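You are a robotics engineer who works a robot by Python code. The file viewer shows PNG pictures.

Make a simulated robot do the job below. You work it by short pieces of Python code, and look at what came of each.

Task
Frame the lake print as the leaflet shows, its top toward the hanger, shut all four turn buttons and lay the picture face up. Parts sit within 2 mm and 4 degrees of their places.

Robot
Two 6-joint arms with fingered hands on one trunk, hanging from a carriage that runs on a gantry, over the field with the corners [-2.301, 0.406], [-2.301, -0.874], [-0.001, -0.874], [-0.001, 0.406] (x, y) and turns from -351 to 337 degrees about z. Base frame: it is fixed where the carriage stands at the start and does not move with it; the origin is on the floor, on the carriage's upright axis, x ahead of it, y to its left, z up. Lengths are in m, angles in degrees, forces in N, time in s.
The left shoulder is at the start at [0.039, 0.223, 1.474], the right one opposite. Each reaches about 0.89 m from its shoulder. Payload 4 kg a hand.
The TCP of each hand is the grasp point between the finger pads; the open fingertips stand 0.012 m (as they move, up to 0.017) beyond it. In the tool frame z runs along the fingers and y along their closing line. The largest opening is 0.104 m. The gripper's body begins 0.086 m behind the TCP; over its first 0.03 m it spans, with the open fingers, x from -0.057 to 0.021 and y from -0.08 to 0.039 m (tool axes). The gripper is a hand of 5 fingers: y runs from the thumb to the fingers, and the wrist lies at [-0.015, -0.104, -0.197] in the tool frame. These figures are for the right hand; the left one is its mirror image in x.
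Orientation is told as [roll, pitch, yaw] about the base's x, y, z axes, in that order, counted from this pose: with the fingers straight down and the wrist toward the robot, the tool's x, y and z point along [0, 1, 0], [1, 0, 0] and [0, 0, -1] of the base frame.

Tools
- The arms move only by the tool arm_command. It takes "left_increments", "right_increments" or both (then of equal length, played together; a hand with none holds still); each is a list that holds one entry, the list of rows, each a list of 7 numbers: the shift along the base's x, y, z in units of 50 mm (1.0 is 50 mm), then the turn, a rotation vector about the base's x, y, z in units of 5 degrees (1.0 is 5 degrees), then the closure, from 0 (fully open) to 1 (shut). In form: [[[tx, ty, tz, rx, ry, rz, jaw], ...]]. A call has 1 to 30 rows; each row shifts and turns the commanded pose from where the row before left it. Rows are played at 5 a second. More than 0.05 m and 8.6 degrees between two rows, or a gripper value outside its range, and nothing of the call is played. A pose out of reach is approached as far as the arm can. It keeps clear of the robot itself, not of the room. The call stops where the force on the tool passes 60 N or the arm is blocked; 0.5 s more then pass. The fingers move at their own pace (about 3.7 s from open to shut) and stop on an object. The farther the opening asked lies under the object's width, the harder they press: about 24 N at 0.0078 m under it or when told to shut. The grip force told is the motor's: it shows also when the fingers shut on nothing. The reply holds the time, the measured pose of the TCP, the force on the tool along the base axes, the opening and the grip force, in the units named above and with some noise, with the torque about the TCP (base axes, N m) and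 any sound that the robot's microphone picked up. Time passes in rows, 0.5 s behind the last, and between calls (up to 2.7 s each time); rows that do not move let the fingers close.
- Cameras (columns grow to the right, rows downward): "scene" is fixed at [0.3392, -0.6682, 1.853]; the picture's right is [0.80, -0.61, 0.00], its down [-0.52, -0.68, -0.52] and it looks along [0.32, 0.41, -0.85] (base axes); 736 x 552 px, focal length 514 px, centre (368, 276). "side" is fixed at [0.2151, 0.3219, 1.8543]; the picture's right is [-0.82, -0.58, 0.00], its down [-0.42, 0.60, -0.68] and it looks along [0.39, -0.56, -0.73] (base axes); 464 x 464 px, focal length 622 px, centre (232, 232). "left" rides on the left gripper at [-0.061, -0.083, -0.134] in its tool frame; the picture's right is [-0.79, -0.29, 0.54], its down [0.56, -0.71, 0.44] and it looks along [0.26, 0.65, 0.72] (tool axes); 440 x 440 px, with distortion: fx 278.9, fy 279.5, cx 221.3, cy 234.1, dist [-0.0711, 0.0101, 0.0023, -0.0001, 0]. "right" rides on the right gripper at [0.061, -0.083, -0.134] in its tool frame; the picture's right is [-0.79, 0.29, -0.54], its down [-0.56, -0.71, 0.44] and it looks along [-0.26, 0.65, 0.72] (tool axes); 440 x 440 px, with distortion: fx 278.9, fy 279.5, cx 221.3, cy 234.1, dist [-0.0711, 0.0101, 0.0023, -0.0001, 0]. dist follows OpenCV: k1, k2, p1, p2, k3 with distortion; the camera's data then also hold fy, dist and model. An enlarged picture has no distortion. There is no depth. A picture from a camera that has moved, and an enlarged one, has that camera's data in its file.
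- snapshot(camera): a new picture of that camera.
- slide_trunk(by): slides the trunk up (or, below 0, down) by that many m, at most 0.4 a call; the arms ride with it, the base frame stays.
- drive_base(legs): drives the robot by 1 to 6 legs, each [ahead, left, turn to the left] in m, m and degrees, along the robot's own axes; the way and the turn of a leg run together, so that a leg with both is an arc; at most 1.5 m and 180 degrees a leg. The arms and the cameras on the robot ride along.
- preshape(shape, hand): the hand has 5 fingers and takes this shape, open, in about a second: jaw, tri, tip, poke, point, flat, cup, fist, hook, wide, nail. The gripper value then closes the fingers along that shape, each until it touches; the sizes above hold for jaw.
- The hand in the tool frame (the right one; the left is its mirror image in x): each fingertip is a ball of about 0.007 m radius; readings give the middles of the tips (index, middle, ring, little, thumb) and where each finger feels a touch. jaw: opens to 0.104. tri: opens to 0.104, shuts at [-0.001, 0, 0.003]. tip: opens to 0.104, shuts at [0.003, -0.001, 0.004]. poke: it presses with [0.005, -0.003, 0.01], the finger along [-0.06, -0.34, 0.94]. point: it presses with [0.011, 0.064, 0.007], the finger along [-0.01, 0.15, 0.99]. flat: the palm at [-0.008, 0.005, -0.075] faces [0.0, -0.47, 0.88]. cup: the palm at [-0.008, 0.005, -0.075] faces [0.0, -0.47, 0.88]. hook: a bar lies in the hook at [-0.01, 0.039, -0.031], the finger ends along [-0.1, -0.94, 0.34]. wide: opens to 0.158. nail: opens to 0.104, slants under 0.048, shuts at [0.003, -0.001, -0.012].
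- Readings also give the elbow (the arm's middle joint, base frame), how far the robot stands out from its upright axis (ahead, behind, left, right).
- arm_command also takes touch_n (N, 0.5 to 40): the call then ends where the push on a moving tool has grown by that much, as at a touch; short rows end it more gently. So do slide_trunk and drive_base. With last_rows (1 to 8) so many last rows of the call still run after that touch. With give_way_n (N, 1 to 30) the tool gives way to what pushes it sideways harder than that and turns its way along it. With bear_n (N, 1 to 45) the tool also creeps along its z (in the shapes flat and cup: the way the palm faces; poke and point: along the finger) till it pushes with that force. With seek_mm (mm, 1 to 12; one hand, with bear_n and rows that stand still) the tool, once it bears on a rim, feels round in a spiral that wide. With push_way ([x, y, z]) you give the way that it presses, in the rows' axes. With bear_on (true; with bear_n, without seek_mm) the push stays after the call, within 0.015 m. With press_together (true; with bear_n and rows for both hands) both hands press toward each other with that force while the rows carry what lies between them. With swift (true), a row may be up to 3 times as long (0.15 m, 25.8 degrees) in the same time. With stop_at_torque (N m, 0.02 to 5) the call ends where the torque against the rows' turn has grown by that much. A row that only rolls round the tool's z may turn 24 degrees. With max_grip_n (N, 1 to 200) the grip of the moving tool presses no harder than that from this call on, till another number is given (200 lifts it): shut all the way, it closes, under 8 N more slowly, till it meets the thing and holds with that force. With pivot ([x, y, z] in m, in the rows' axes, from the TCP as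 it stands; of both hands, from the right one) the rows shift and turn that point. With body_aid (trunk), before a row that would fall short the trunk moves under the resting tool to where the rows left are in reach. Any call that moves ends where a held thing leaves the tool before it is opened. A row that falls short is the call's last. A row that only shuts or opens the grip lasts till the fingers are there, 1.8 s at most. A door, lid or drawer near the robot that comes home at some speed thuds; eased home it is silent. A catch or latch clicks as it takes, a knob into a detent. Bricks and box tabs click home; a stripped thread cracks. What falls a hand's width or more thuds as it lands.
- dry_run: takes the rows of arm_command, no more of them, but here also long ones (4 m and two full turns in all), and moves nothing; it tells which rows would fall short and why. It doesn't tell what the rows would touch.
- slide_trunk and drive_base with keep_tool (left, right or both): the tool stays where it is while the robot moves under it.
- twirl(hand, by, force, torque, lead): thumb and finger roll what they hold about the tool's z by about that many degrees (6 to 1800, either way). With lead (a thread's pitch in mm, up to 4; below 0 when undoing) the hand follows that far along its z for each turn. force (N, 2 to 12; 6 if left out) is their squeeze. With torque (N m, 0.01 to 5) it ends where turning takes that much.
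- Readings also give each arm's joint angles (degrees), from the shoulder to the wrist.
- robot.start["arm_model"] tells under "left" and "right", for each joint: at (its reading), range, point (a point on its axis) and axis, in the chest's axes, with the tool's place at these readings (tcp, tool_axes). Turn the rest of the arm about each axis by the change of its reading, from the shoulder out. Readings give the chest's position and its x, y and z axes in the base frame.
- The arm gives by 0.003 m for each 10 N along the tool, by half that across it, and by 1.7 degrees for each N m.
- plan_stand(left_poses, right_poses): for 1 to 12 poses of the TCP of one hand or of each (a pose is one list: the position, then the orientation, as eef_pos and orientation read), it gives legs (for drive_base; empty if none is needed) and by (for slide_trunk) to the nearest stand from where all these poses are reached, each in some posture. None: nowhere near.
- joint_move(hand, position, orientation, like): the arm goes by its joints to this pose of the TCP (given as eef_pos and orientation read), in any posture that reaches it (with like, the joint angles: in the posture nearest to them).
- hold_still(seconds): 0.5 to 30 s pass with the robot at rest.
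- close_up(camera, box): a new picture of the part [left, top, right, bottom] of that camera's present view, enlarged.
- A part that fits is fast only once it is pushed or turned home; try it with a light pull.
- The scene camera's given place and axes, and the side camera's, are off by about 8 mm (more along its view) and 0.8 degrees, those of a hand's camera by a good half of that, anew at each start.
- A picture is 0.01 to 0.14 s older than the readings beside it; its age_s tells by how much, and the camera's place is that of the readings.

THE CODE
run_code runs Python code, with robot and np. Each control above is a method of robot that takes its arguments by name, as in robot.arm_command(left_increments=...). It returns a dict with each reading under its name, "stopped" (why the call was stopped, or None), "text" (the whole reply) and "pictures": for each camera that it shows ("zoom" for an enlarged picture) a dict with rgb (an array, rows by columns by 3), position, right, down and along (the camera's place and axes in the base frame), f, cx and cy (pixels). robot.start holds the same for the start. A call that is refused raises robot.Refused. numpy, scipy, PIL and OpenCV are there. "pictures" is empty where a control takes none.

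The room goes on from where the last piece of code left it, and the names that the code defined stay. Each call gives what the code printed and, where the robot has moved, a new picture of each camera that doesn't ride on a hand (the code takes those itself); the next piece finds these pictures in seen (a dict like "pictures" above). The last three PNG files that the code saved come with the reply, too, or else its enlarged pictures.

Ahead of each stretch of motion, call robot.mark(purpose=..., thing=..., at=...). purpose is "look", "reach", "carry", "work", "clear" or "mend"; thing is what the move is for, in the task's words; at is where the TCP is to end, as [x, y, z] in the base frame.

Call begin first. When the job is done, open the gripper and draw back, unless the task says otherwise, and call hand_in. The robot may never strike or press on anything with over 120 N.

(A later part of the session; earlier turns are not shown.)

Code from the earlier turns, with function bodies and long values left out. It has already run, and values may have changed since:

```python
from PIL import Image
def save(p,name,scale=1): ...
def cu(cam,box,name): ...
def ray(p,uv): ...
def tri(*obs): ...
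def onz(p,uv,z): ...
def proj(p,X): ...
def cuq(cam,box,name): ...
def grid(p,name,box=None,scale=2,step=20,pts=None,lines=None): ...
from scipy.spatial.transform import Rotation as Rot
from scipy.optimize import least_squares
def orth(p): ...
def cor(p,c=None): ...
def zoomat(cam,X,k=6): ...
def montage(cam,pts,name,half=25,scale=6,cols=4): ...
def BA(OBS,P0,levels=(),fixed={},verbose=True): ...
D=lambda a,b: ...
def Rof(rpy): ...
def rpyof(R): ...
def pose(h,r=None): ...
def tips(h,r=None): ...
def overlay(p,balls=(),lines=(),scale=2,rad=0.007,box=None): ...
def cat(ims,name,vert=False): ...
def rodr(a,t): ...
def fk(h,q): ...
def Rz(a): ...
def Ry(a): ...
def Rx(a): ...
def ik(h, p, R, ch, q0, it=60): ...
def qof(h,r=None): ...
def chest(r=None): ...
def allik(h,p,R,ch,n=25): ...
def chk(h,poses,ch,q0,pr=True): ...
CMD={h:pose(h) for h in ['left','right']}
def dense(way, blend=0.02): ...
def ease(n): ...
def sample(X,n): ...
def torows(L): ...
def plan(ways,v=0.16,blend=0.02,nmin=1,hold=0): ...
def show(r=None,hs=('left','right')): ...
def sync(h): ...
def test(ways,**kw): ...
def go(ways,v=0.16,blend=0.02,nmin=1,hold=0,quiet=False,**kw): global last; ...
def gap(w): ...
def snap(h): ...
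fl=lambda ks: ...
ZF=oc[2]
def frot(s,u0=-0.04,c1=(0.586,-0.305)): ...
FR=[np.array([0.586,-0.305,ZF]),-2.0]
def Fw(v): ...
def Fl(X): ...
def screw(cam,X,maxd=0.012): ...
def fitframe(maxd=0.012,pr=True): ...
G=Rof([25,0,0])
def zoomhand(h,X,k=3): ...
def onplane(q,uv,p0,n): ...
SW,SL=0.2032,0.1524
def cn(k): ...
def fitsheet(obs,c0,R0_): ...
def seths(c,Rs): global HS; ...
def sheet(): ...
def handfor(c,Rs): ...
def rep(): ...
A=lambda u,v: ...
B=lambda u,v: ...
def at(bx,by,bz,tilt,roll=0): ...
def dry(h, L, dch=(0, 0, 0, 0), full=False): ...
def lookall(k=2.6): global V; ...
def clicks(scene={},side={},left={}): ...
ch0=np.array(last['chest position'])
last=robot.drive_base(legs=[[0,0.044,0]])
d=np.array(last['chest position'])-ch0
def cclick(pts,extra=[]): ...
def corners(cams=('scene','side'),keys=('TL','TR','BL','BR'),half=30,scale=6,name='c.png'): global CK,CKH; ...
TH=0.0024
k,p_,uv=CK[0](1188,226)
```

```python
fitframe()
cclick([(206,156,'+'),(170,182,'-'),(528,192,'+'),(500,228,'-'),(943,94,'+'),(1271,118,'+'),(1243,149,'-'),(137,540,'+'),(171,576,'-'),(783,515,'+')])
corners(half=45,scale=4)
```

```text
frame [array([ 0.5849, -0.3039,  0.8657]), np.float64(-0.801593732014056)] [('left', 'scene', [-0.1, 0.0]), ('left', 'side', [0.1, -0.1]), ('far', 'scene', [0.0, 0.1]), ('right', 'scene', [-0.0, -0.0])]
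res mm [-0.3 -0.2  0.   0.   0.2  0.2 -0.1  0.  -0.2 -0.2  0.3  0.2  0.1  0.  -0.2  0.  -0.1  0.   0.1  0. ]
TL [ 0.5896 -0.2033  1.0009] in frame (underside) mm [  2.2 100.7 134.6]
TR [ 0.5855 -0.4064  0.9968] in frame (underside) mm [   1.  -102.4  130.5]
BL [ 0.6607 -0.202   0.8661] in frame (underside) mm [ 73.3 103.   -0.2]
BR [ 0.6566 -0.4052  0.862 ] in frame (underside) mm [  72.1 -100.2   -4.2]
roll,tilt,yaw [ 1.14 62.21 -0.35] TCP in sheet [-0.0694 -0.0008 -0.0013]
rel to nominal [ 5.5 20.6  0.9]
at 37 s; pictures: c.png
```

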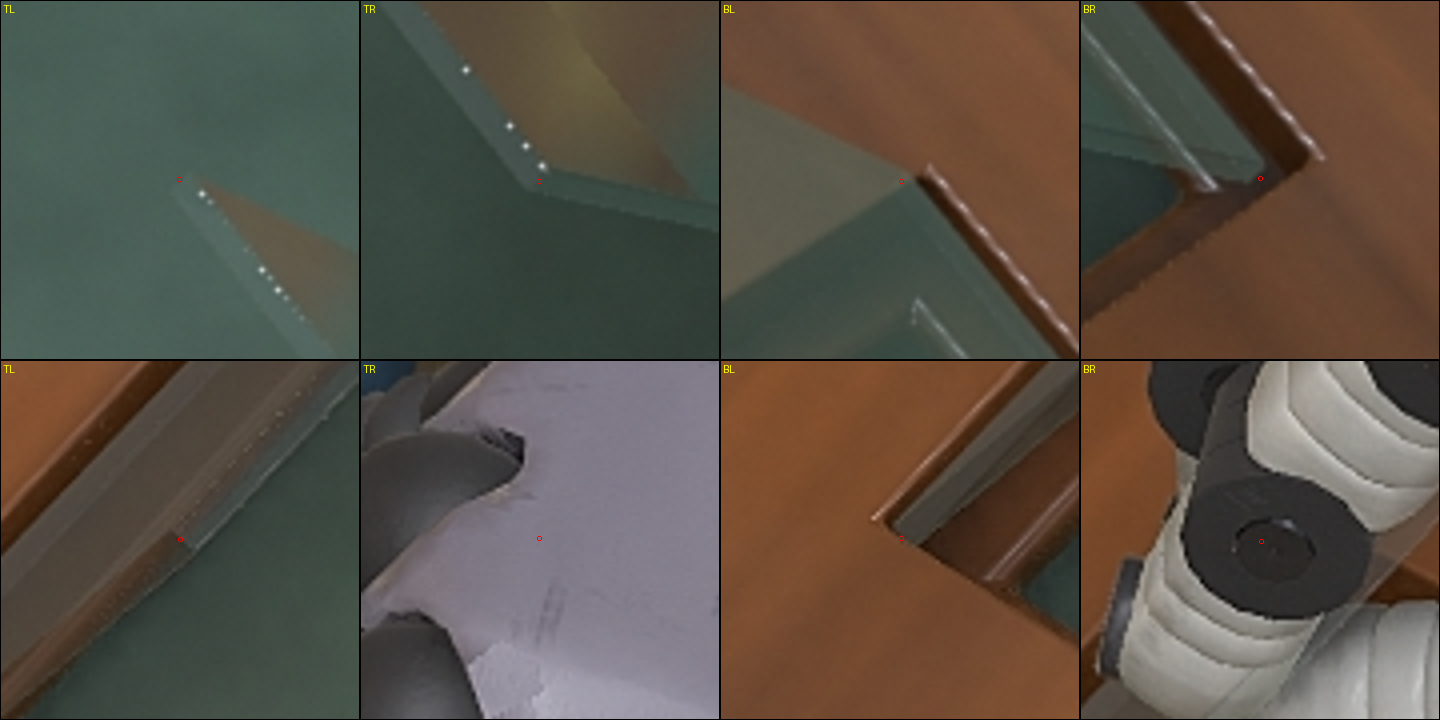

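```python
p,R=CMD['right']
go({'right':[(p+[-0.0005,-0.0008,0.001],R,1.0),(p+[-0.0005,-0.002,0.0008],R,1.0),(p+[-0.0005,-0.002,-0.002],R,1.0)]},v=0.012,blend=0)
corners(); fitframe()
```

```text
t 38.5 stopped: None chest [-0.0003, -0.1715, 1.2686] []
right [0.5896, -0.3088, 0.99] [20.6, -48.3, 5.9] F [0.4, 0.1, -2.0] M [0.0, 0.06, 0.0] gap 0.0 grip 17.5 q [4.9, -7.9, 0.0, 116.5, 32.0, -42.1, -20.9] {'right_touch': [[0.0071, 0.0021, 0.0029], [-0.0089, -0.0002, 0.0018], [-0.0247, -0.0024, -0.001], [-0.0423, -0.0036, -0.0139], [-0.0013, -0.0012, 0.0036]]}
frame [array([ 0.5849, -0.3039,  0.8657]), np.float64(-0.8067321277621162)] [('left', 'scene', [-0.0, -0.0]), ('left', 'side', [0.1, -0.1]), ('far', 'scene', [-0.0, 0.1]), ('right', 'scene', [-0.0, 0.0])]
at 39 s; pictures: scene, side, c.png
```

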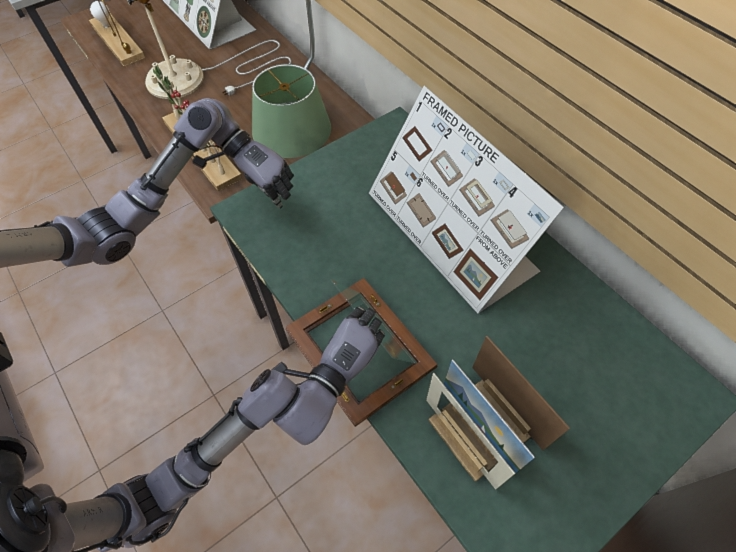

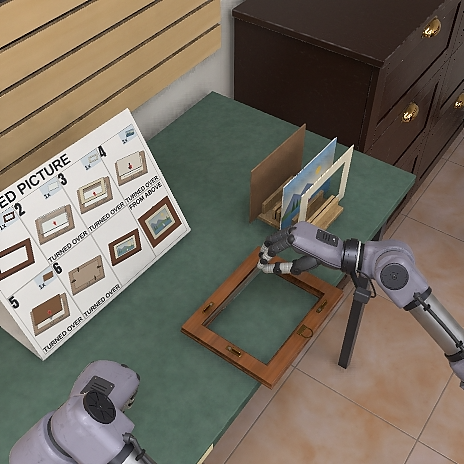

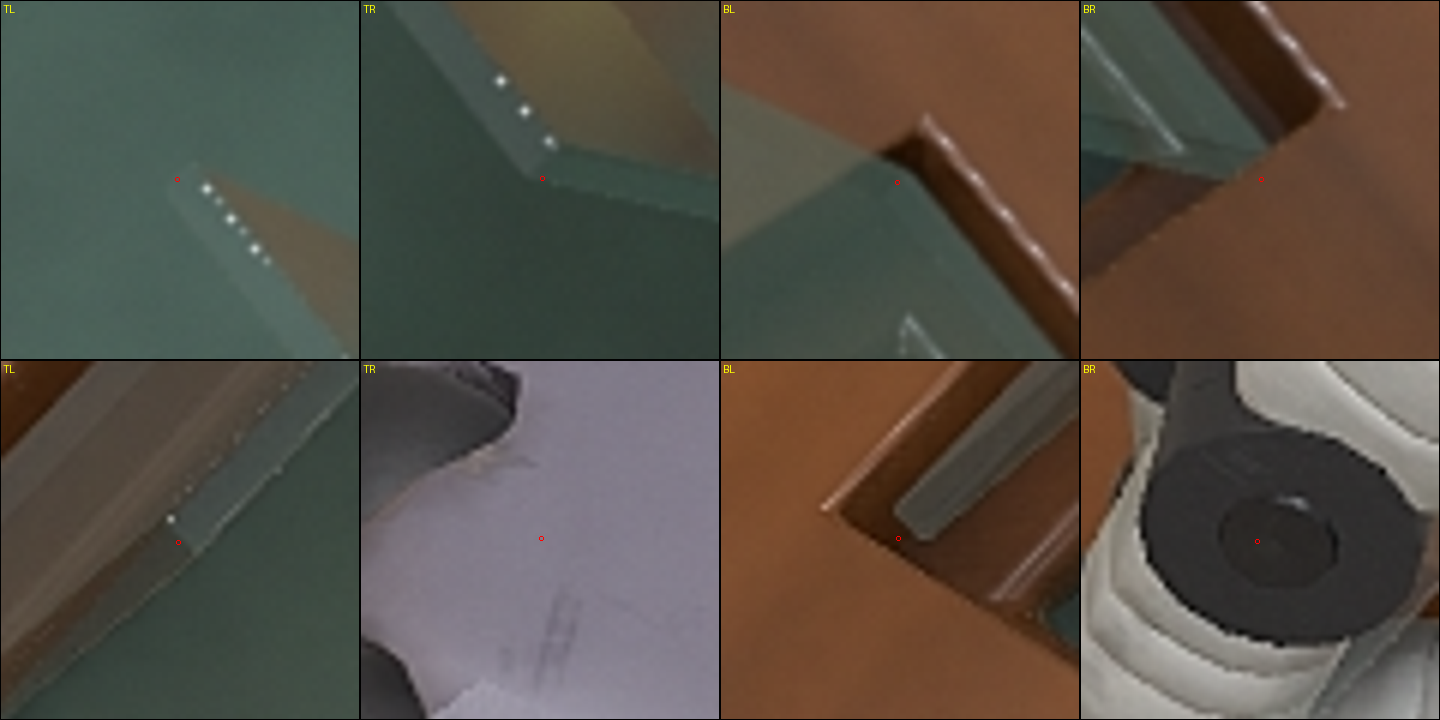

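```python
cclick([(197,159,'+'),(161,185,'-'),(556,143,'+'),(528,180,'-'),(910,172,'+'),(160,523,'+'),(194,558,'-'),(891,513,'+'),(922,547,'-')])
MT=np.array([-0.004,0,0.003]); NOM=G.T@Ry(90)
def state():
    c,Rs=sheet(); p,R=CMD['right']
    return Rs.T@(p+R@MT-c),np.degrees(Rot.from_matrix(NOM.T@HS[1]).as_rotvec())
def hsfor(Ms,rel):
    Rr=NOM@Rot.from_rotvec(np.radians(rel)).as_matrix(); return (MT-Rr@Ms,Rr)
def at2(bx,by,bz,tilt,Ms,rel,roll=0):
    global HS
    old=HS; HS=hsfor(Ms,rel); out=at(bx,by,bz,tilt,roll); HS=old; return out
Ms,rel=state(); print(Ms,rel)
r1_=np.array([6.2,8,0]); r2_=np.array([6.8,0,-0.5])
W={'right':[(*at2(0.0725,0,-0.0085,61,Ms,rel),1.0)]+[(*at2(0.0725,0,-0.0098,t,Ms,rel+(r2_-rel)*(60-t)/32),1.0) for t in [56,52,48,44,40,36,32,28]]}
test(W,v=0.05,blend=0.003)
```

```text
res mm [-0.3 -0.1 -0.1  0.1  0.2  0.2 -0.1 -0.1  0.1  0.1 -0.1 -0.1 -0.1 -0.1 -0.   0.1  0.  -0. ]
TL [ 0.5891 -0.2051  0.9994] in frame (underside) mm [  1.8  98.9 133.1]
TR [ 0.5851 -0.4082  0.9964] in frame (underside) mm [   0.6 -104.3  130.1]
BL [ 0.66   -0.2045  0.8645] in frame (underside) mm [ 72.6 100.5  -1.8]
BR [ 0.656  -0.4076  0.8614] in frame (underside) mm [  71.5 -102.7   -4.9]
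roll,tilt,yaw [ 0.86 62.31 -0.32] TCP in sheet [-0.0685 -0.001  -0.0019]
rel to nominal [ 5.3 20.7  0.7]
[-0.0645 -0.0033 -0.0001] [ 5.3055 20.7446  0.6748]
right 14 rows; err 0.0 qmin [-10.  -8. 116.  32. -42. -64.] qmax [  5.   0. 118.  75. -24. -21.] step [2. 1. 1. 5. 2. 5.]
every row is in reach
right fingertips at the last pose, as now bent (base frame): [[0.535, -0.296, 0.929], [0.54, -0.311, 0.926], [0.543, -0.327, 0.924], [0.54, -0.348, 0.926], [0.53, -0.304, 0.918]]
at 39 s; pictures: scene, side
```

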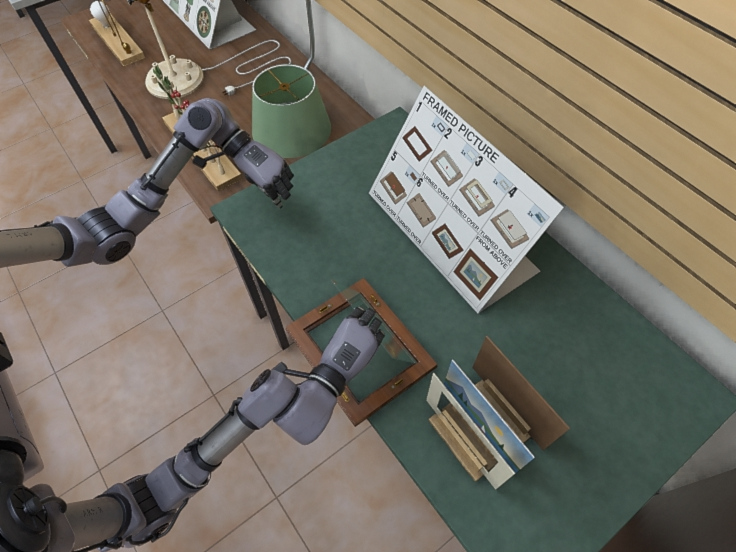

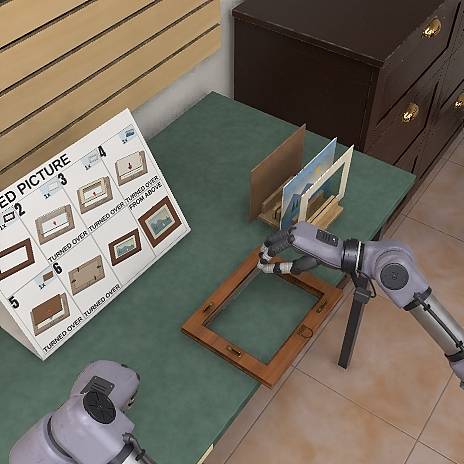

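```python
go(W,v=0.05,blend=0.003)
HS=hsfor(Ms,r2_)
fitframe(); lookall(); corners()
```

```text
t 41.7 stopped: None chest [-0.0004, -0.1717, 1.2686] []
right [0.5311, -0.304, 0.9239] [12.3, -61.3, 13.8] F [0.2, -0.4, -1.6] M [-0.03, -0.03, -0.01] gap 0.0 grip 18.1 q [-9.4, 0.0, 0.0, 115.5, 75.5, -24.1, -64.5] {'right_touch': [[0.0059, 0.0015, 0.0044], [-0.0092, 0.0003, 0.0041], [-0.0247, -0.0022, 0.0006], None, [-0.0013, -0.0021, 0.002]]}
frame [array([ 0.5849, -0.304 ,  0.8657]), np.float64(-0.8102845689335669)] [('left', 'side', [0.1, -0.2]), ('far', 'scene', [-0.0, 0.1]), ('right', 'scene', [-0.0, 0.1])]
at 42 s; pictures: scene, side, a.png, b.png, c.png
```

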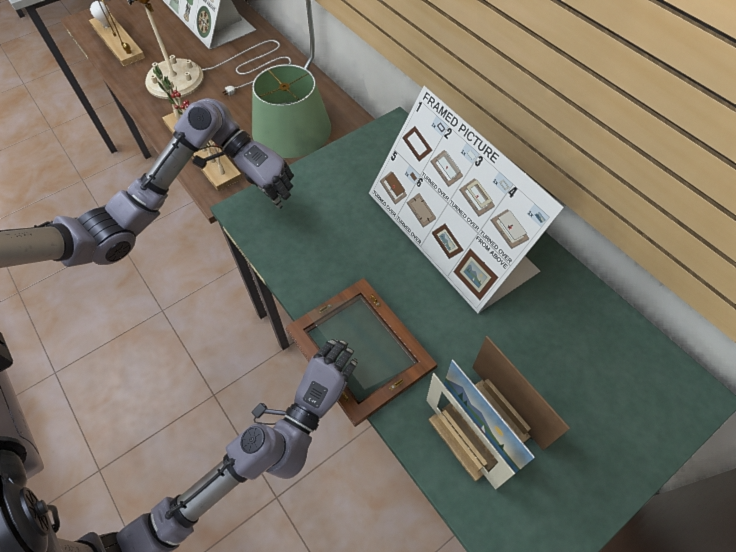

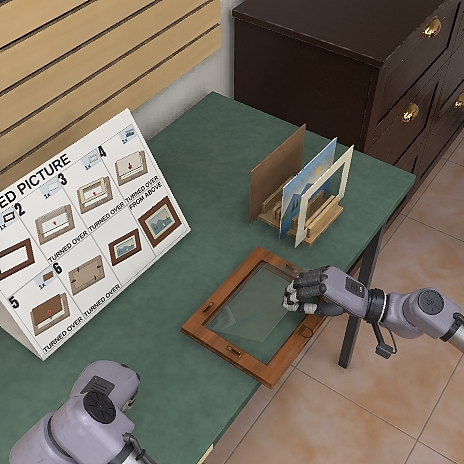

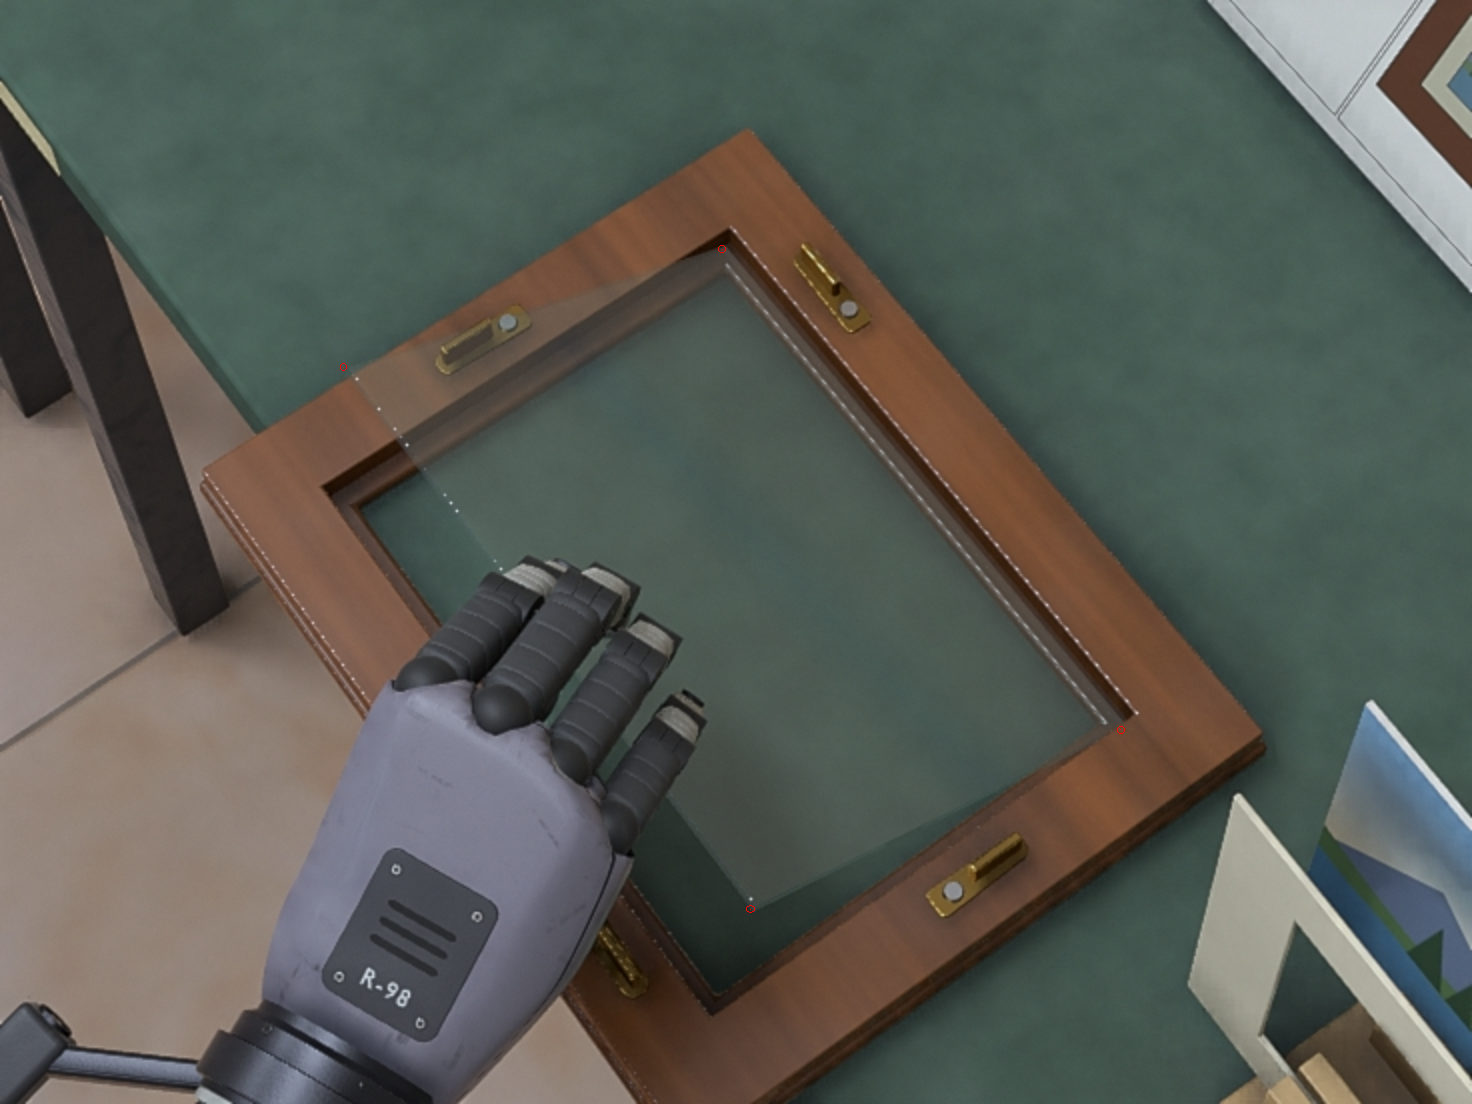

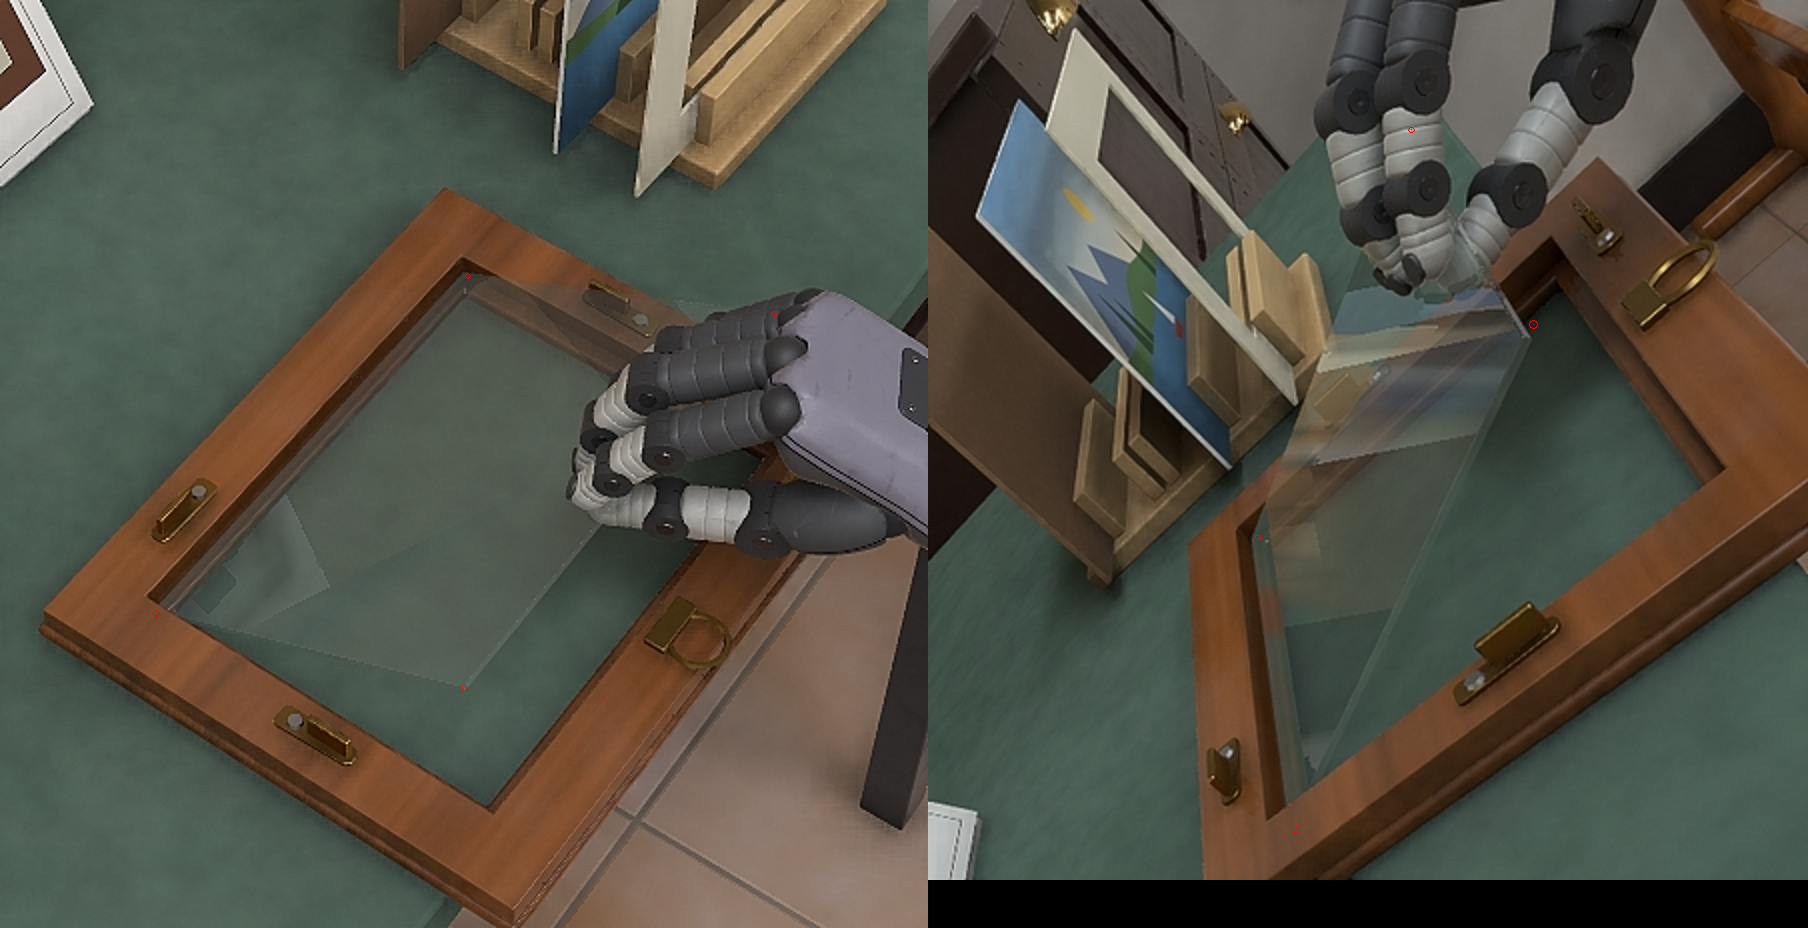

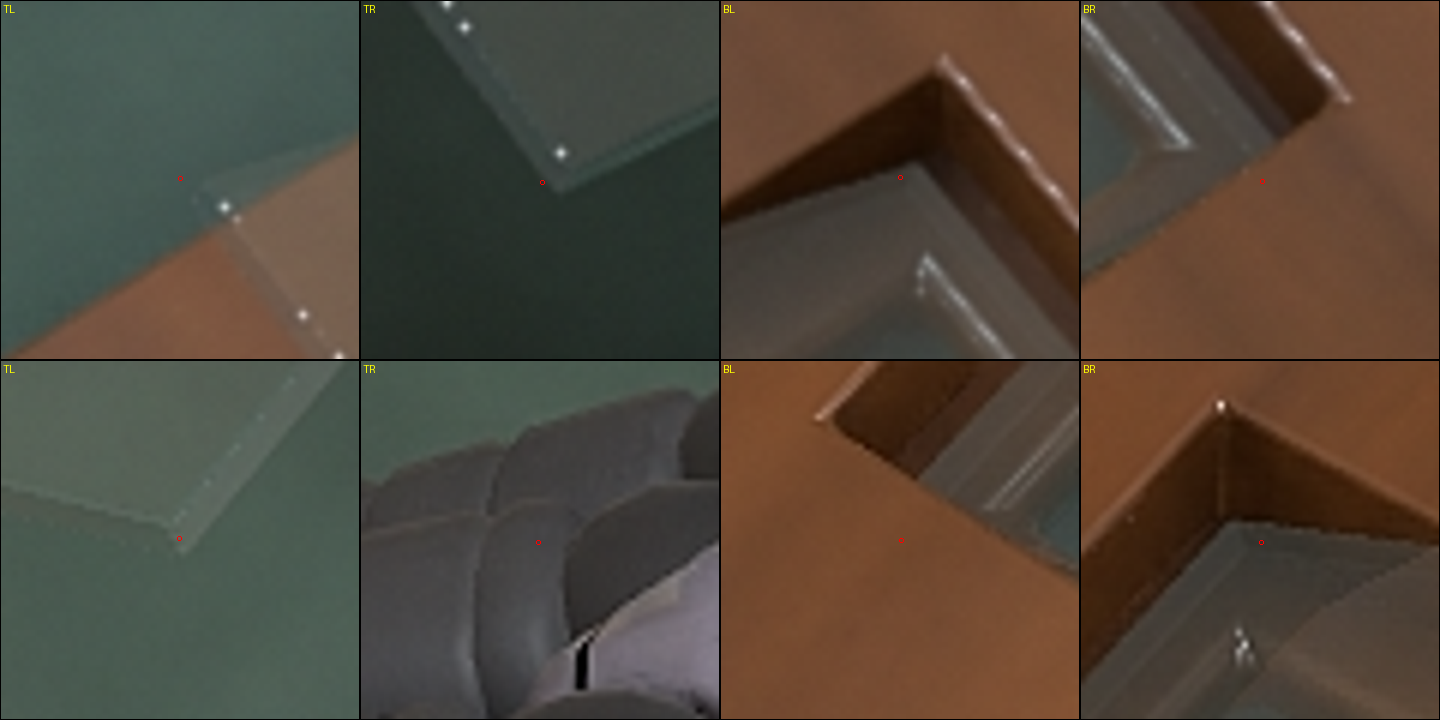

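```python
cclick([(206,178,'+'),(186,197,'-'),(570,170,'+'),(558,196,'-'),(919,162,'+'),(171,524,'+'),(184,556,'-'),(1229,519,'+')])
p,R=CMD['right']
for k,(u,v) in dict(IP=((667,528),(1520,193)),MCP=((766,541),(1602,76))).items():
    X,e=tri((cor(V['side']),np.array(u)/2),(cor(V['left']),(np.array(v)-[928,0])/2)); print(k,R.T@(X-p),e)
print('ring',Fl(tri((cor(V['side']),np.array((727,652))/2),(cor(V['left']),(np.array((1712,245))-[928,0])/2))[0]))
print(last['right_fingertips'])
Ms,rel=state(); print(Ms,rel)
THB=[(np.array([0,-0.0065,0.002]),0.008),(np.array([0.002,-0.019,-0.016]),0.0098),(np.array([0.003,-0.030,-0.049]),0.012),(np.array([0.003,-0.036,-0.075]),0.016)]
def thumbclear(p,R,op=0):
    return [(1000*(Fl(p+R@(c-[0,op*w,0]))-[0,0,r])).round(1).tolist() for (c,r),w in zip(THB,[1,.9,.6,.3])]
for t,r in [(18,0),(16,0),(16,-8),(15,-8),(14,-10),(14,-14),(13,-14)]:
    p,R=at2(0.0762,0,-0.0098,t,Ms,[7,r,-0.5]); print(t,r,thumbclear(p,R,0.005))
```

```text
res mm [-0.3 -0.2  0.1  0.3  0.2  0.  -0.   0.  -0.  -0.1 -0.2 -0.1  0.   0.1  0.1  0. ]
TL [ 0.5253 -0.2019  0.9274] in frame (underside) mm [-61.5 101.2  60.6]
TR [ 0.5232 -0.4051  0.9274] in frame (underside) mm [ -60.8 -102.    60.6]
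BL [ 0.6603 -0.2034  0.8566] in frame (underside) mm [ 73.4 101.7 -10.2]
BR [ 0.6581 -0.4066  0.8566] in frame (underside) mm [  74.1 -101.5  -10.2]
roll,tilt,yaw [-0.01 27.69  0.2 ] TCP in sheet [-0.0702 -0.0006  0.0002]
rel to nominal [ 6.7 -0.3 -0.3]
IP [ 0.0072 -0.0159 -0.0142] [0.0013, 0.0013]
MCP [ 0.0095 -0.0294 -0.0467] [0.001, 0.001]
ring [-0.107  -0.0032  0.0006]
[[0.0062, 0.0068, 0.0028], [-0.0098, 0.0053, 0.003], [-0.0256, 0.0023, 0.0015], [-0.0426, 0.0006, -0.0124], [0.0001, -0.0072, 0.0022]]
[-0.0658 -0.0029  0.0004] [ 6.6968 -0.3148 -0.349 ]
18 0 [[-64.4, -1.2, 17.2], [-84.2, -8.6, 10.0], [-115.3, -22.9, 9.7], [-138.6, -34.6, 10.0]]
16 0 [[-65.6, -1.2, 12.3], [-85.1, -8.6, 4.4], [-116.3, -22.9, 3.0], [-139.7, -34.6, 2.5]]
16 -8 [[-67.0, -1.2, 13.2], [-87.2, -8.4, 8.1], [-118.1, -22.5, 11.1], [-140.9, -34.0, 13.8]]
15 -8 [[-67.5, -1.2, 10.7], [-87.7, -8.4, 5.3], [-118.7, -22.5, 7.7], [-141.6, -34.0, 10.0]]
14 -10 [[-68.3, -1.2, 8.4], [-88.6, -8.3, 3.3], [-119.5, -22.4, 6.3], [-142.3, -33.8, 9.1]]
14 -14 [[-69.0, -1.2, 8.9], [-89.4, -8.3, 5.3], [-120.0, -22.2, 10.4], [-142.3, -33.5, 14.8]]
13 -14 [[-69.4, -1.2, 6.4], [-89.8, -8.3, 2.4], [-120.5, -22.2, 7.0], [-143.0, -33.5, 11.0]]
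at 42 s; pictures: none, as the robot has not moved
```

```python
RPIN=Ry(-10)@Rof([0,-25,-80]); BALL=np.array([-0.0045,-0.0061,0.0008])
def pinpose(bz,tilt,up,s=0.012,y=0.02,bx=0.0763):
    c=Fw(np.array([bx,y,bz])+Ry(tilt)@[-s,0,TH+0.0075]+[0,0,up]); return c-RPIN@BALL,RPIN
r3_=np.array([7.2,-14,-0.5])
W={'right':[(*at2(0.0738+0.0024*f,0,-0.0101,27.7-13.7*f,Ms,rel+(r3_-rel)*f),1.0) for f in np.linspace(0,1,7)[1:]],
   'left':[(pinpose(-0.01,14,0.05)[0]+[0,0.02,0],RPIN,0),(*pinpose(-0.01,14,0.008),0)]}
test(W,v=0.2,blend=0.012)
robot.mark(purpose='carry',thing='glass pane',at=[float(x) for x in W['right'][-1][0]])
go(W,v=0.2,blend=0.012)
HS=hsfor(Ms,r3_)
fitframe(); lookall(); corners()
```

```text
right 12 rows; err 0.0001 qmin [-11.   0. 112.  75. -24. -76.] qmax [-10.   2. 116.  88. -22. -64.] step [0. 0. 0. 1. 0. 1.]
left 12 rows; err 0.0001 qmin [ 39. -19.  41.  45. -96. -85.] qmax [ 50.  14.  83.  65. -65. -66.] step [2. 5. 7. 3. 5. 3.]
every row is in reach
left fingertips at the last pose, as now bent (base frame): [[0.652, -0.293, 0.878], [0.655, -0.267, 0.923], [0.669, -0.259, 0.932], [0.682, -0.25, 0.939], [0.641, -0.274, 0.916]]
right fingertips at the last pose, as now bent (base frame): [[0.524, -0.296, 0.897], [0.53, -0.311, 0.895], [0.534, -0.327, 0.893], [0.529, -0.348, 0.896], [0.52, -0.303, 0.885]]
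OFF left [-0.0011 -0.0037  0.0027]
t 44.7 stopped: None chest [-0.0002, -0.1716, 1.2686] []
right [0.5201, -0.3042, 0.8921] [11.1, -61.3, 14.4] F [-0.3, 0.1, -0.8] M [-0.05, -0.06, -0.05] gap 0.0 grip 18.0 q [-11.1, 2.1, 0.0, 111.9, 88.9, -22.1, -77.6] {'right_touch': [[0.0056, -0.0002, 0.0043], [-0.0096, -0.0006, 0.0048], [-0.0258, -0.0013, 0.0019], None, [-0.0004, -0.0028, 0.0021]]}
left [0.6558, -0.2929, 0.8831] [11.2, -26.3, -85.0] F [0.1, 0.4, 0.3] M [0.04, 0.0, 0.01] gap 0.0 grip 0.0 q [50.4, -19.1, 0.0, 40.0, 48.0, -64.7, -85.4] {}
frame [array([ 0.5849, -0.3039,  0.8657]), np.float64(-0.8113402321120873)] [('left', 'scene', [-0.0, -0.1]), ('right', 'scene', [0.0, 0.2]), ('right', 'side', [-0.0, -0.0])]
at 45 s; pictures: scene, side, a.png, b.png, c.png
```

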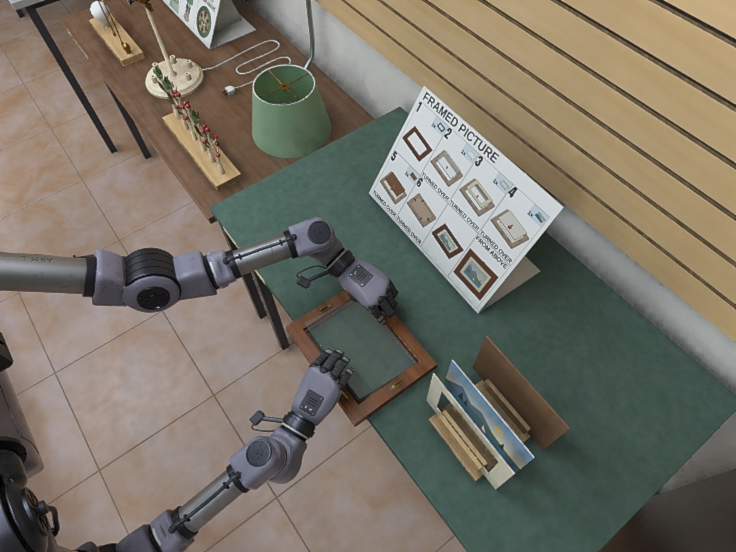

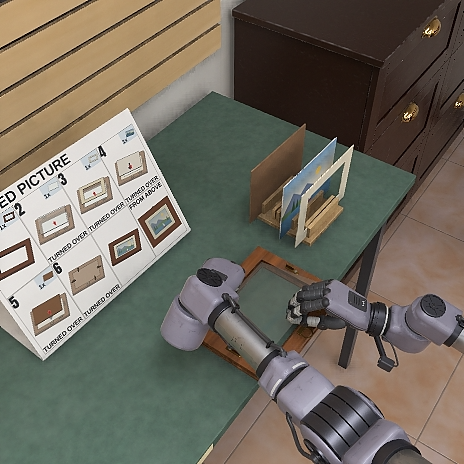

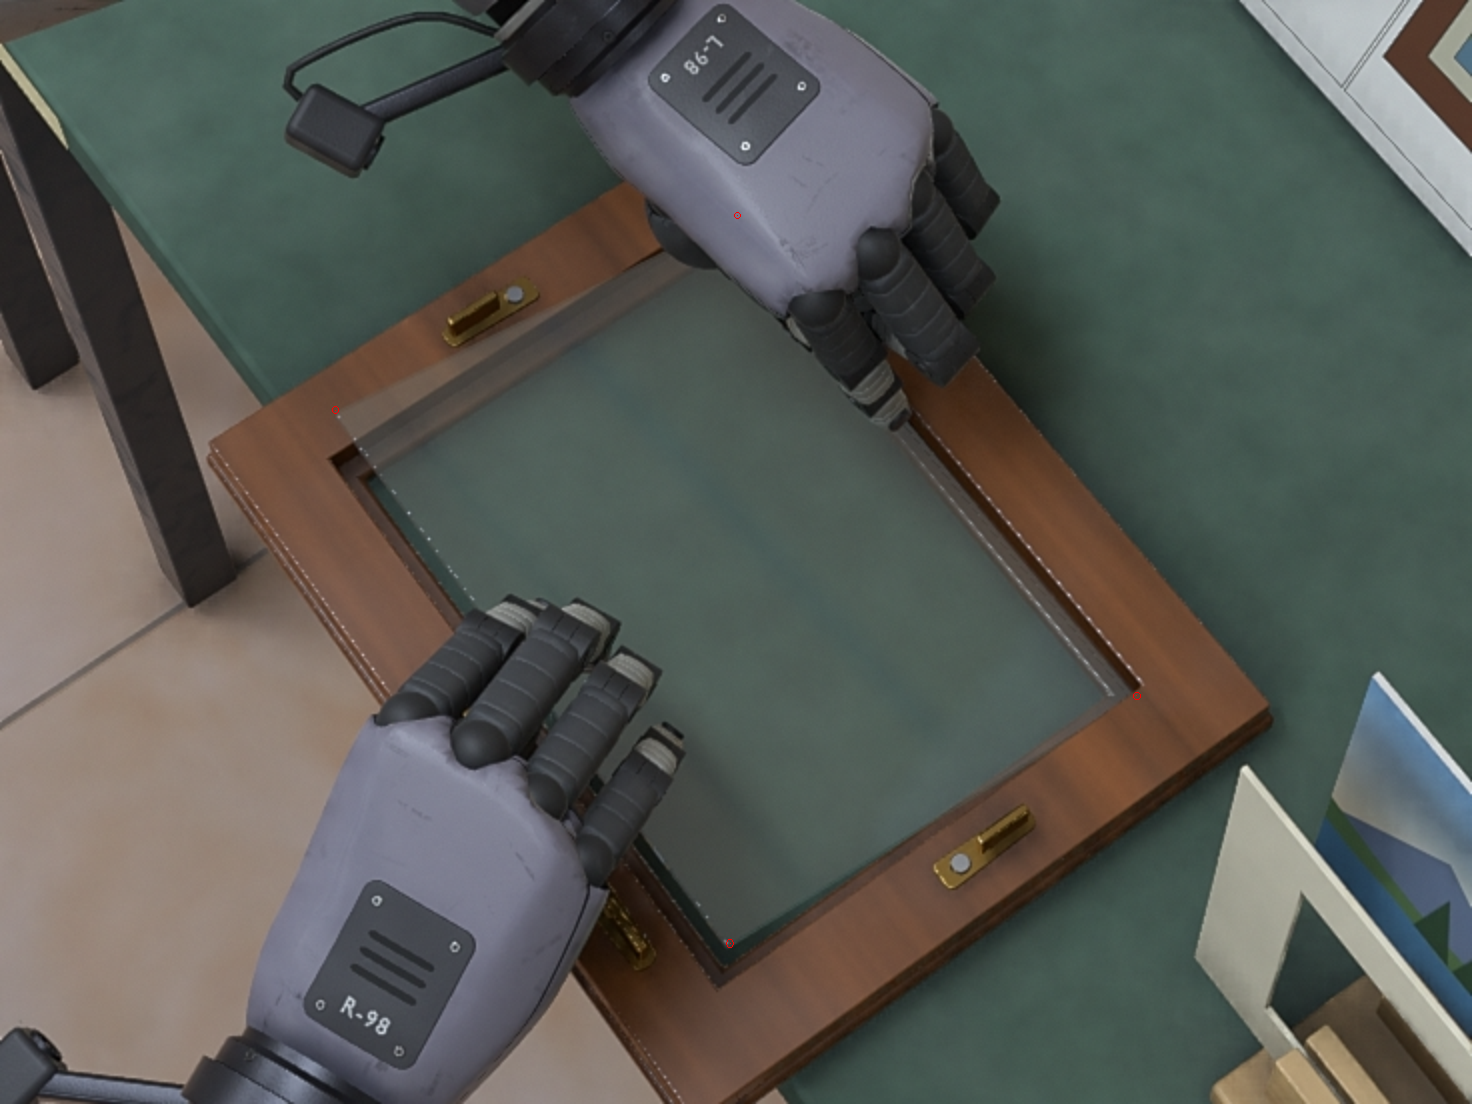

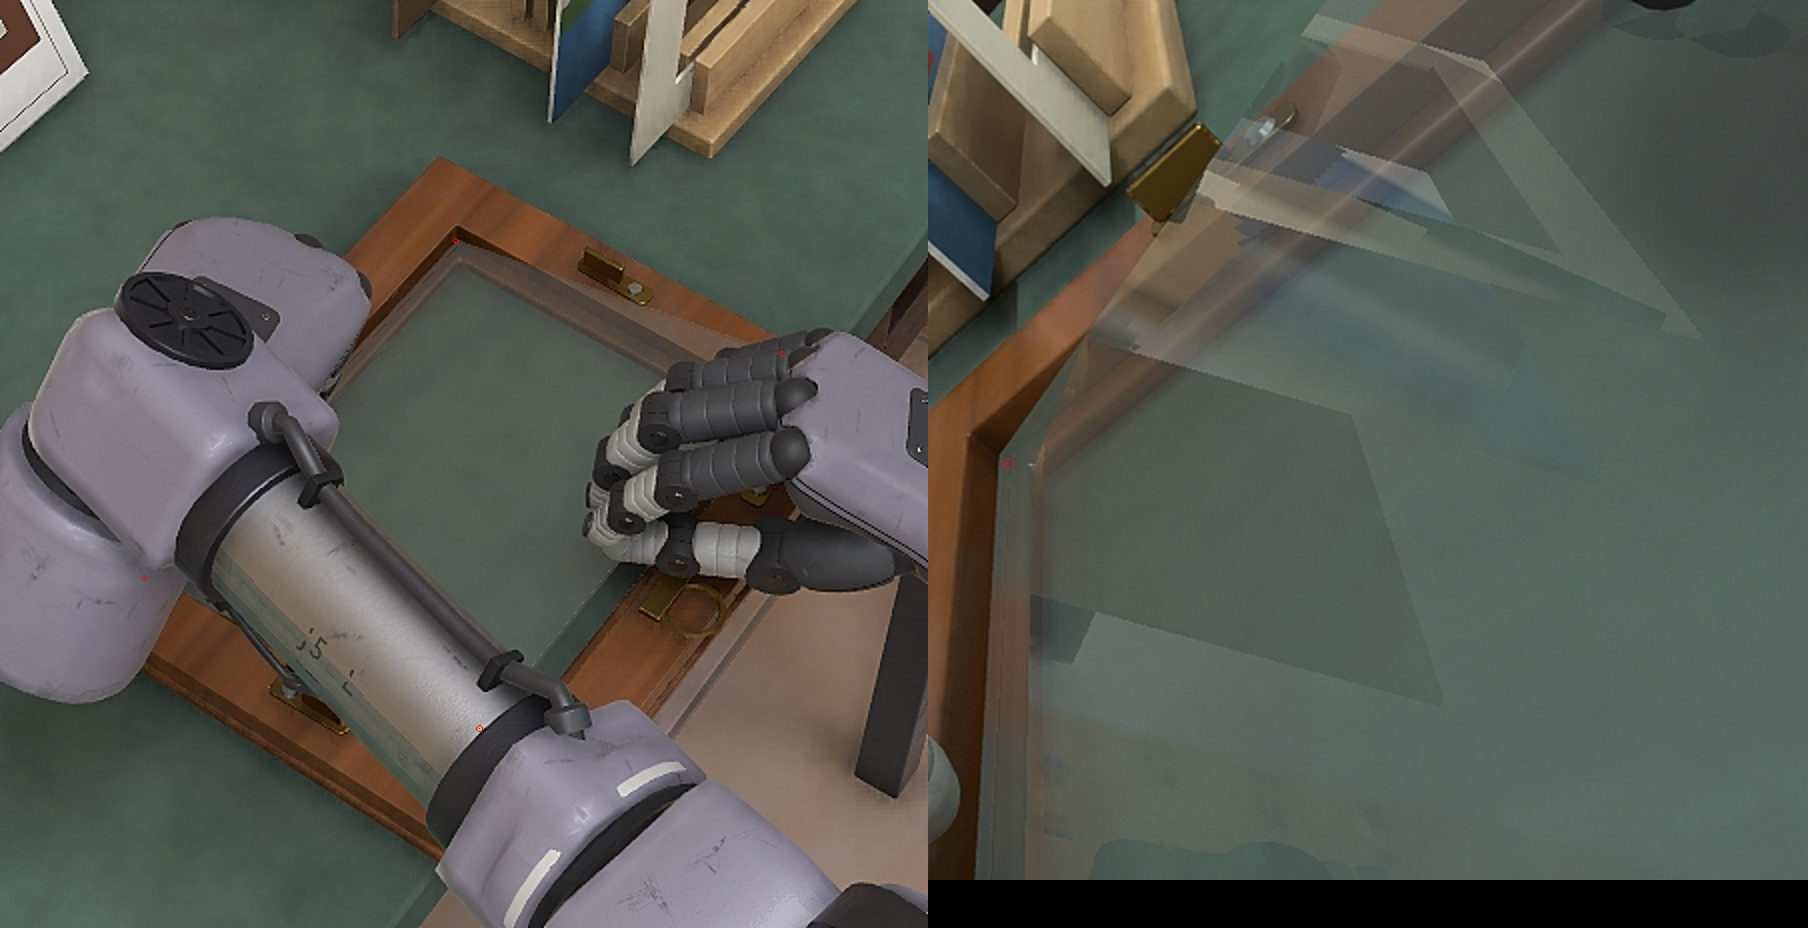

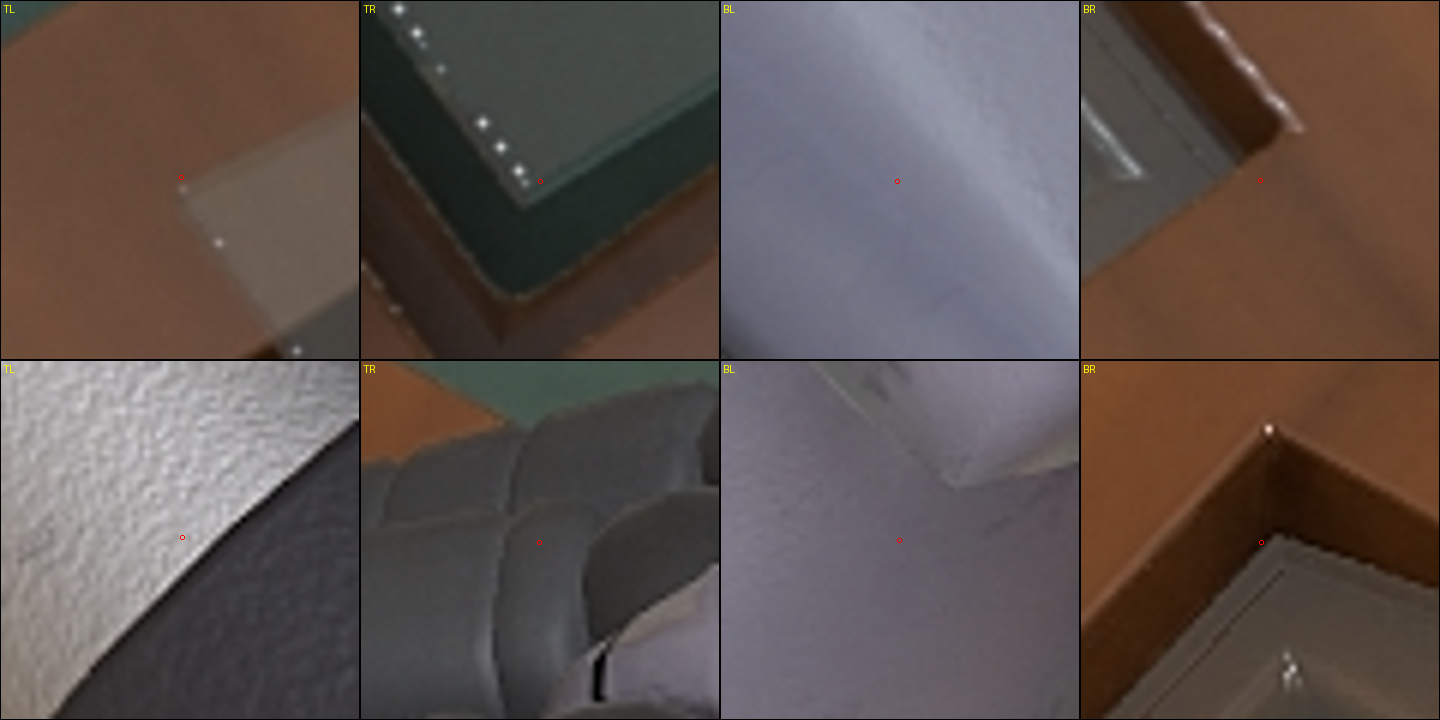

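```python
def fitrest(obs,bz):
    # sheet with its far edge resting at height bz: bx,by,tilt,yaw
    def ps(x):
        Rs=Rz(FR[1]+x[3])@Ry(x[2]); return Fw([x[0]/1000,x[1]/1000,bz])-Rs@[SL/2,0,-TH/2],Rs
    def res(x):
        c,Rs=ps(x); return np.concatenate([(proj(cor(p),c+Rs@cn(k))[0]-uv)/3 for k,p,uv in obs])
    s=least_squares(res,[75,0,14,0]); print('res',s.fun.round(1),'x',s.x.round(2)); return ps(s.x),s.x
def rclick(pts,bz):
    obs=[]
    for x,y,s in pts:
        k,p,uv=CK[int(y//CKH)](x,y%CKH); obs.append((k[:2]+s,p,np.array(uv)))
    cr,x=fitrest(obs,bz); seths(*cr); rep(); return x
x=rclick([(179,183,'+'),(530,190,'+'),(523,211,'-'),(1278,532,'+')],-0.0102)
print(pose('right')[0]-CMD['right'][0],1000*Fl(tips('left')[0]))
```

```text
res [-0.1 -0.1  0.   0.1 -0.   0.  -0.1 -0.1] x [75.41 -0.63 13.74 -0.11]
TL [ 0.5142 -0.2016  0.8929] in frame (underside) mm [-72.4 101.3  26. ]
TR [ 0.5109 -0.4048  0.8929] in frame (underside) mm [ -72.8 -101.9   26. ]
BL [ 0.6622 -0.204   0.8567] in frame (underside) mm [ 75.6 101.  -10.2]
BR [ 0.6589 -0.4072  0.8567] in frame (underside) mm [  75.2 -102.2  -10.2]
roll,tilt,yaw [ 0.   13.74 -0.11] TCP in sheet [-0.0694 -0.0003  0.0021]
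rel to nominal [  7.2 -14.2  -0.6]
[ 0.0004 -0.0006 -0.0012] [66.3429 10.9874 12.895 ]
at 45 s; pictures: none, as the robot has not moved
```

```python
sync('left'); p,R=CMD['right']
pp=pinpose(-0.0102,13.7,0.001,y=0.012)
robot.mark(purpose='work',thing='glass pane',at=[float(v) for v in pp[0]])
go({'right':[(p+[0.0012,0.0005,0],R,1.0)],'left':[(*pp,0)]},v=0.025)
last=robot.arm_command(left_increments=[[[0]*7]*4],bear_n=4,bear_on=True,push_way=[0,0,-1]); show(); print(1000*Fl(tips('left')[0]))
print([l for l in last['text'].split('\n') if not l.startswith(('left_','right_'))])
corners(); fitframe()
```

```text
OFF left [-0.0003  0.0008 -0.0027]
t 45.7 stopped: None chest [-0.0006, -0.1717, 1.2686] []
right [0.5226, -0.3031, 0.8932] [11.1, -61.3, 14.4] F [-2.4, -0.9, 0.0] M [-0.04, -0.08, -0.03] gap 0.0 grip 17.2 q [-10.9, 1.9, 0.0, 111.8, 88.6, -22.2, -77.5] {'right_touch': [[0.0055, 0.0001, 0.004], [-0.0107, 0.0011, 0.0054], [-0.0265, -0.0013, 0.0017], None, [0.0, -0.0028, 0.0019]]}
left [0.6564, -0.2964, 0.8705] [10.6, -26.2, -84.7] F [0.7, 0.0, -0.2] M [-0.01, 0.05, -0.04] gap 0.0 grip 0.0 q [54.0, -18.6, 0.0, 31.6, 51.0, -61.4, -89.0] {}
t 46.6 stopped: None chest [-0.0001, -0.1716, 1.2686] []
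left [0.6584, -0.2963, 0.8709] [10.7, -26.3, -84.6] F [-0.6, 0.1, 2.9] M [-0.05, 0.02, 0.01] gap 0.0 grip 0.1 q [54.6, -18.5, 0.0, 30.2, 51.7, -60.9, -89.7] {'left_mean force': [-0.08, 0.31, 2.63], 'left_touch': [[-0.0088, 0.0003, 0.0106], None, None, None, None]}
right [0.5213, -0.3038, 0.8942] [11.1, -61.3, 14.4] F [-1.0, 0.3, -0.8] M [-0.04, -0.1, 0.01] gap 0.0 grip 18.0 q [-10.9, 1.9, 0.0, 111.7, 88.6, -22.2, -77.5] {'right_mean force': [-1.06, -0.59, -0.18], 'right_touch': [[0.0067, 0.0, 0.004], [-0.0103, 0.0012, 0.0055], [-0.0256, -0.001, 0.0017], None, [0.0001, -0.0038, 0.002]]}
[68.9592  7.6072  0.73  ]
['t: 46.6', "left joints allow a turn about the tool's z of: [0.0, -10.0]", 'trunk travel left (down, up): [-0.443, 0.357]', 'robot x, y, heading: [-0.0026, -0.1706, -0.1]', 'stands out: [0.708, 0.094, 0.293, 0.284]', 'chest position: [-0.0001, -0.1716, 1.2686]', 'chest axes: [[1.0, -0.0004, 0.0001], [0.0004, 1.0, 0.0], [-0.0001, 0.0, 1.0]]']
frame [array([ 0.5858, -0.3036,  0.8657]), np.float64(-0.9765957674420817)] [('left', 'scene', [-0.0, -0.1]), ('right', 'scene', [0.0, 0.1]), ('right', 'side', [-0.0, -0.0])]
at 47 s; pictures: scene, side, c.png
```

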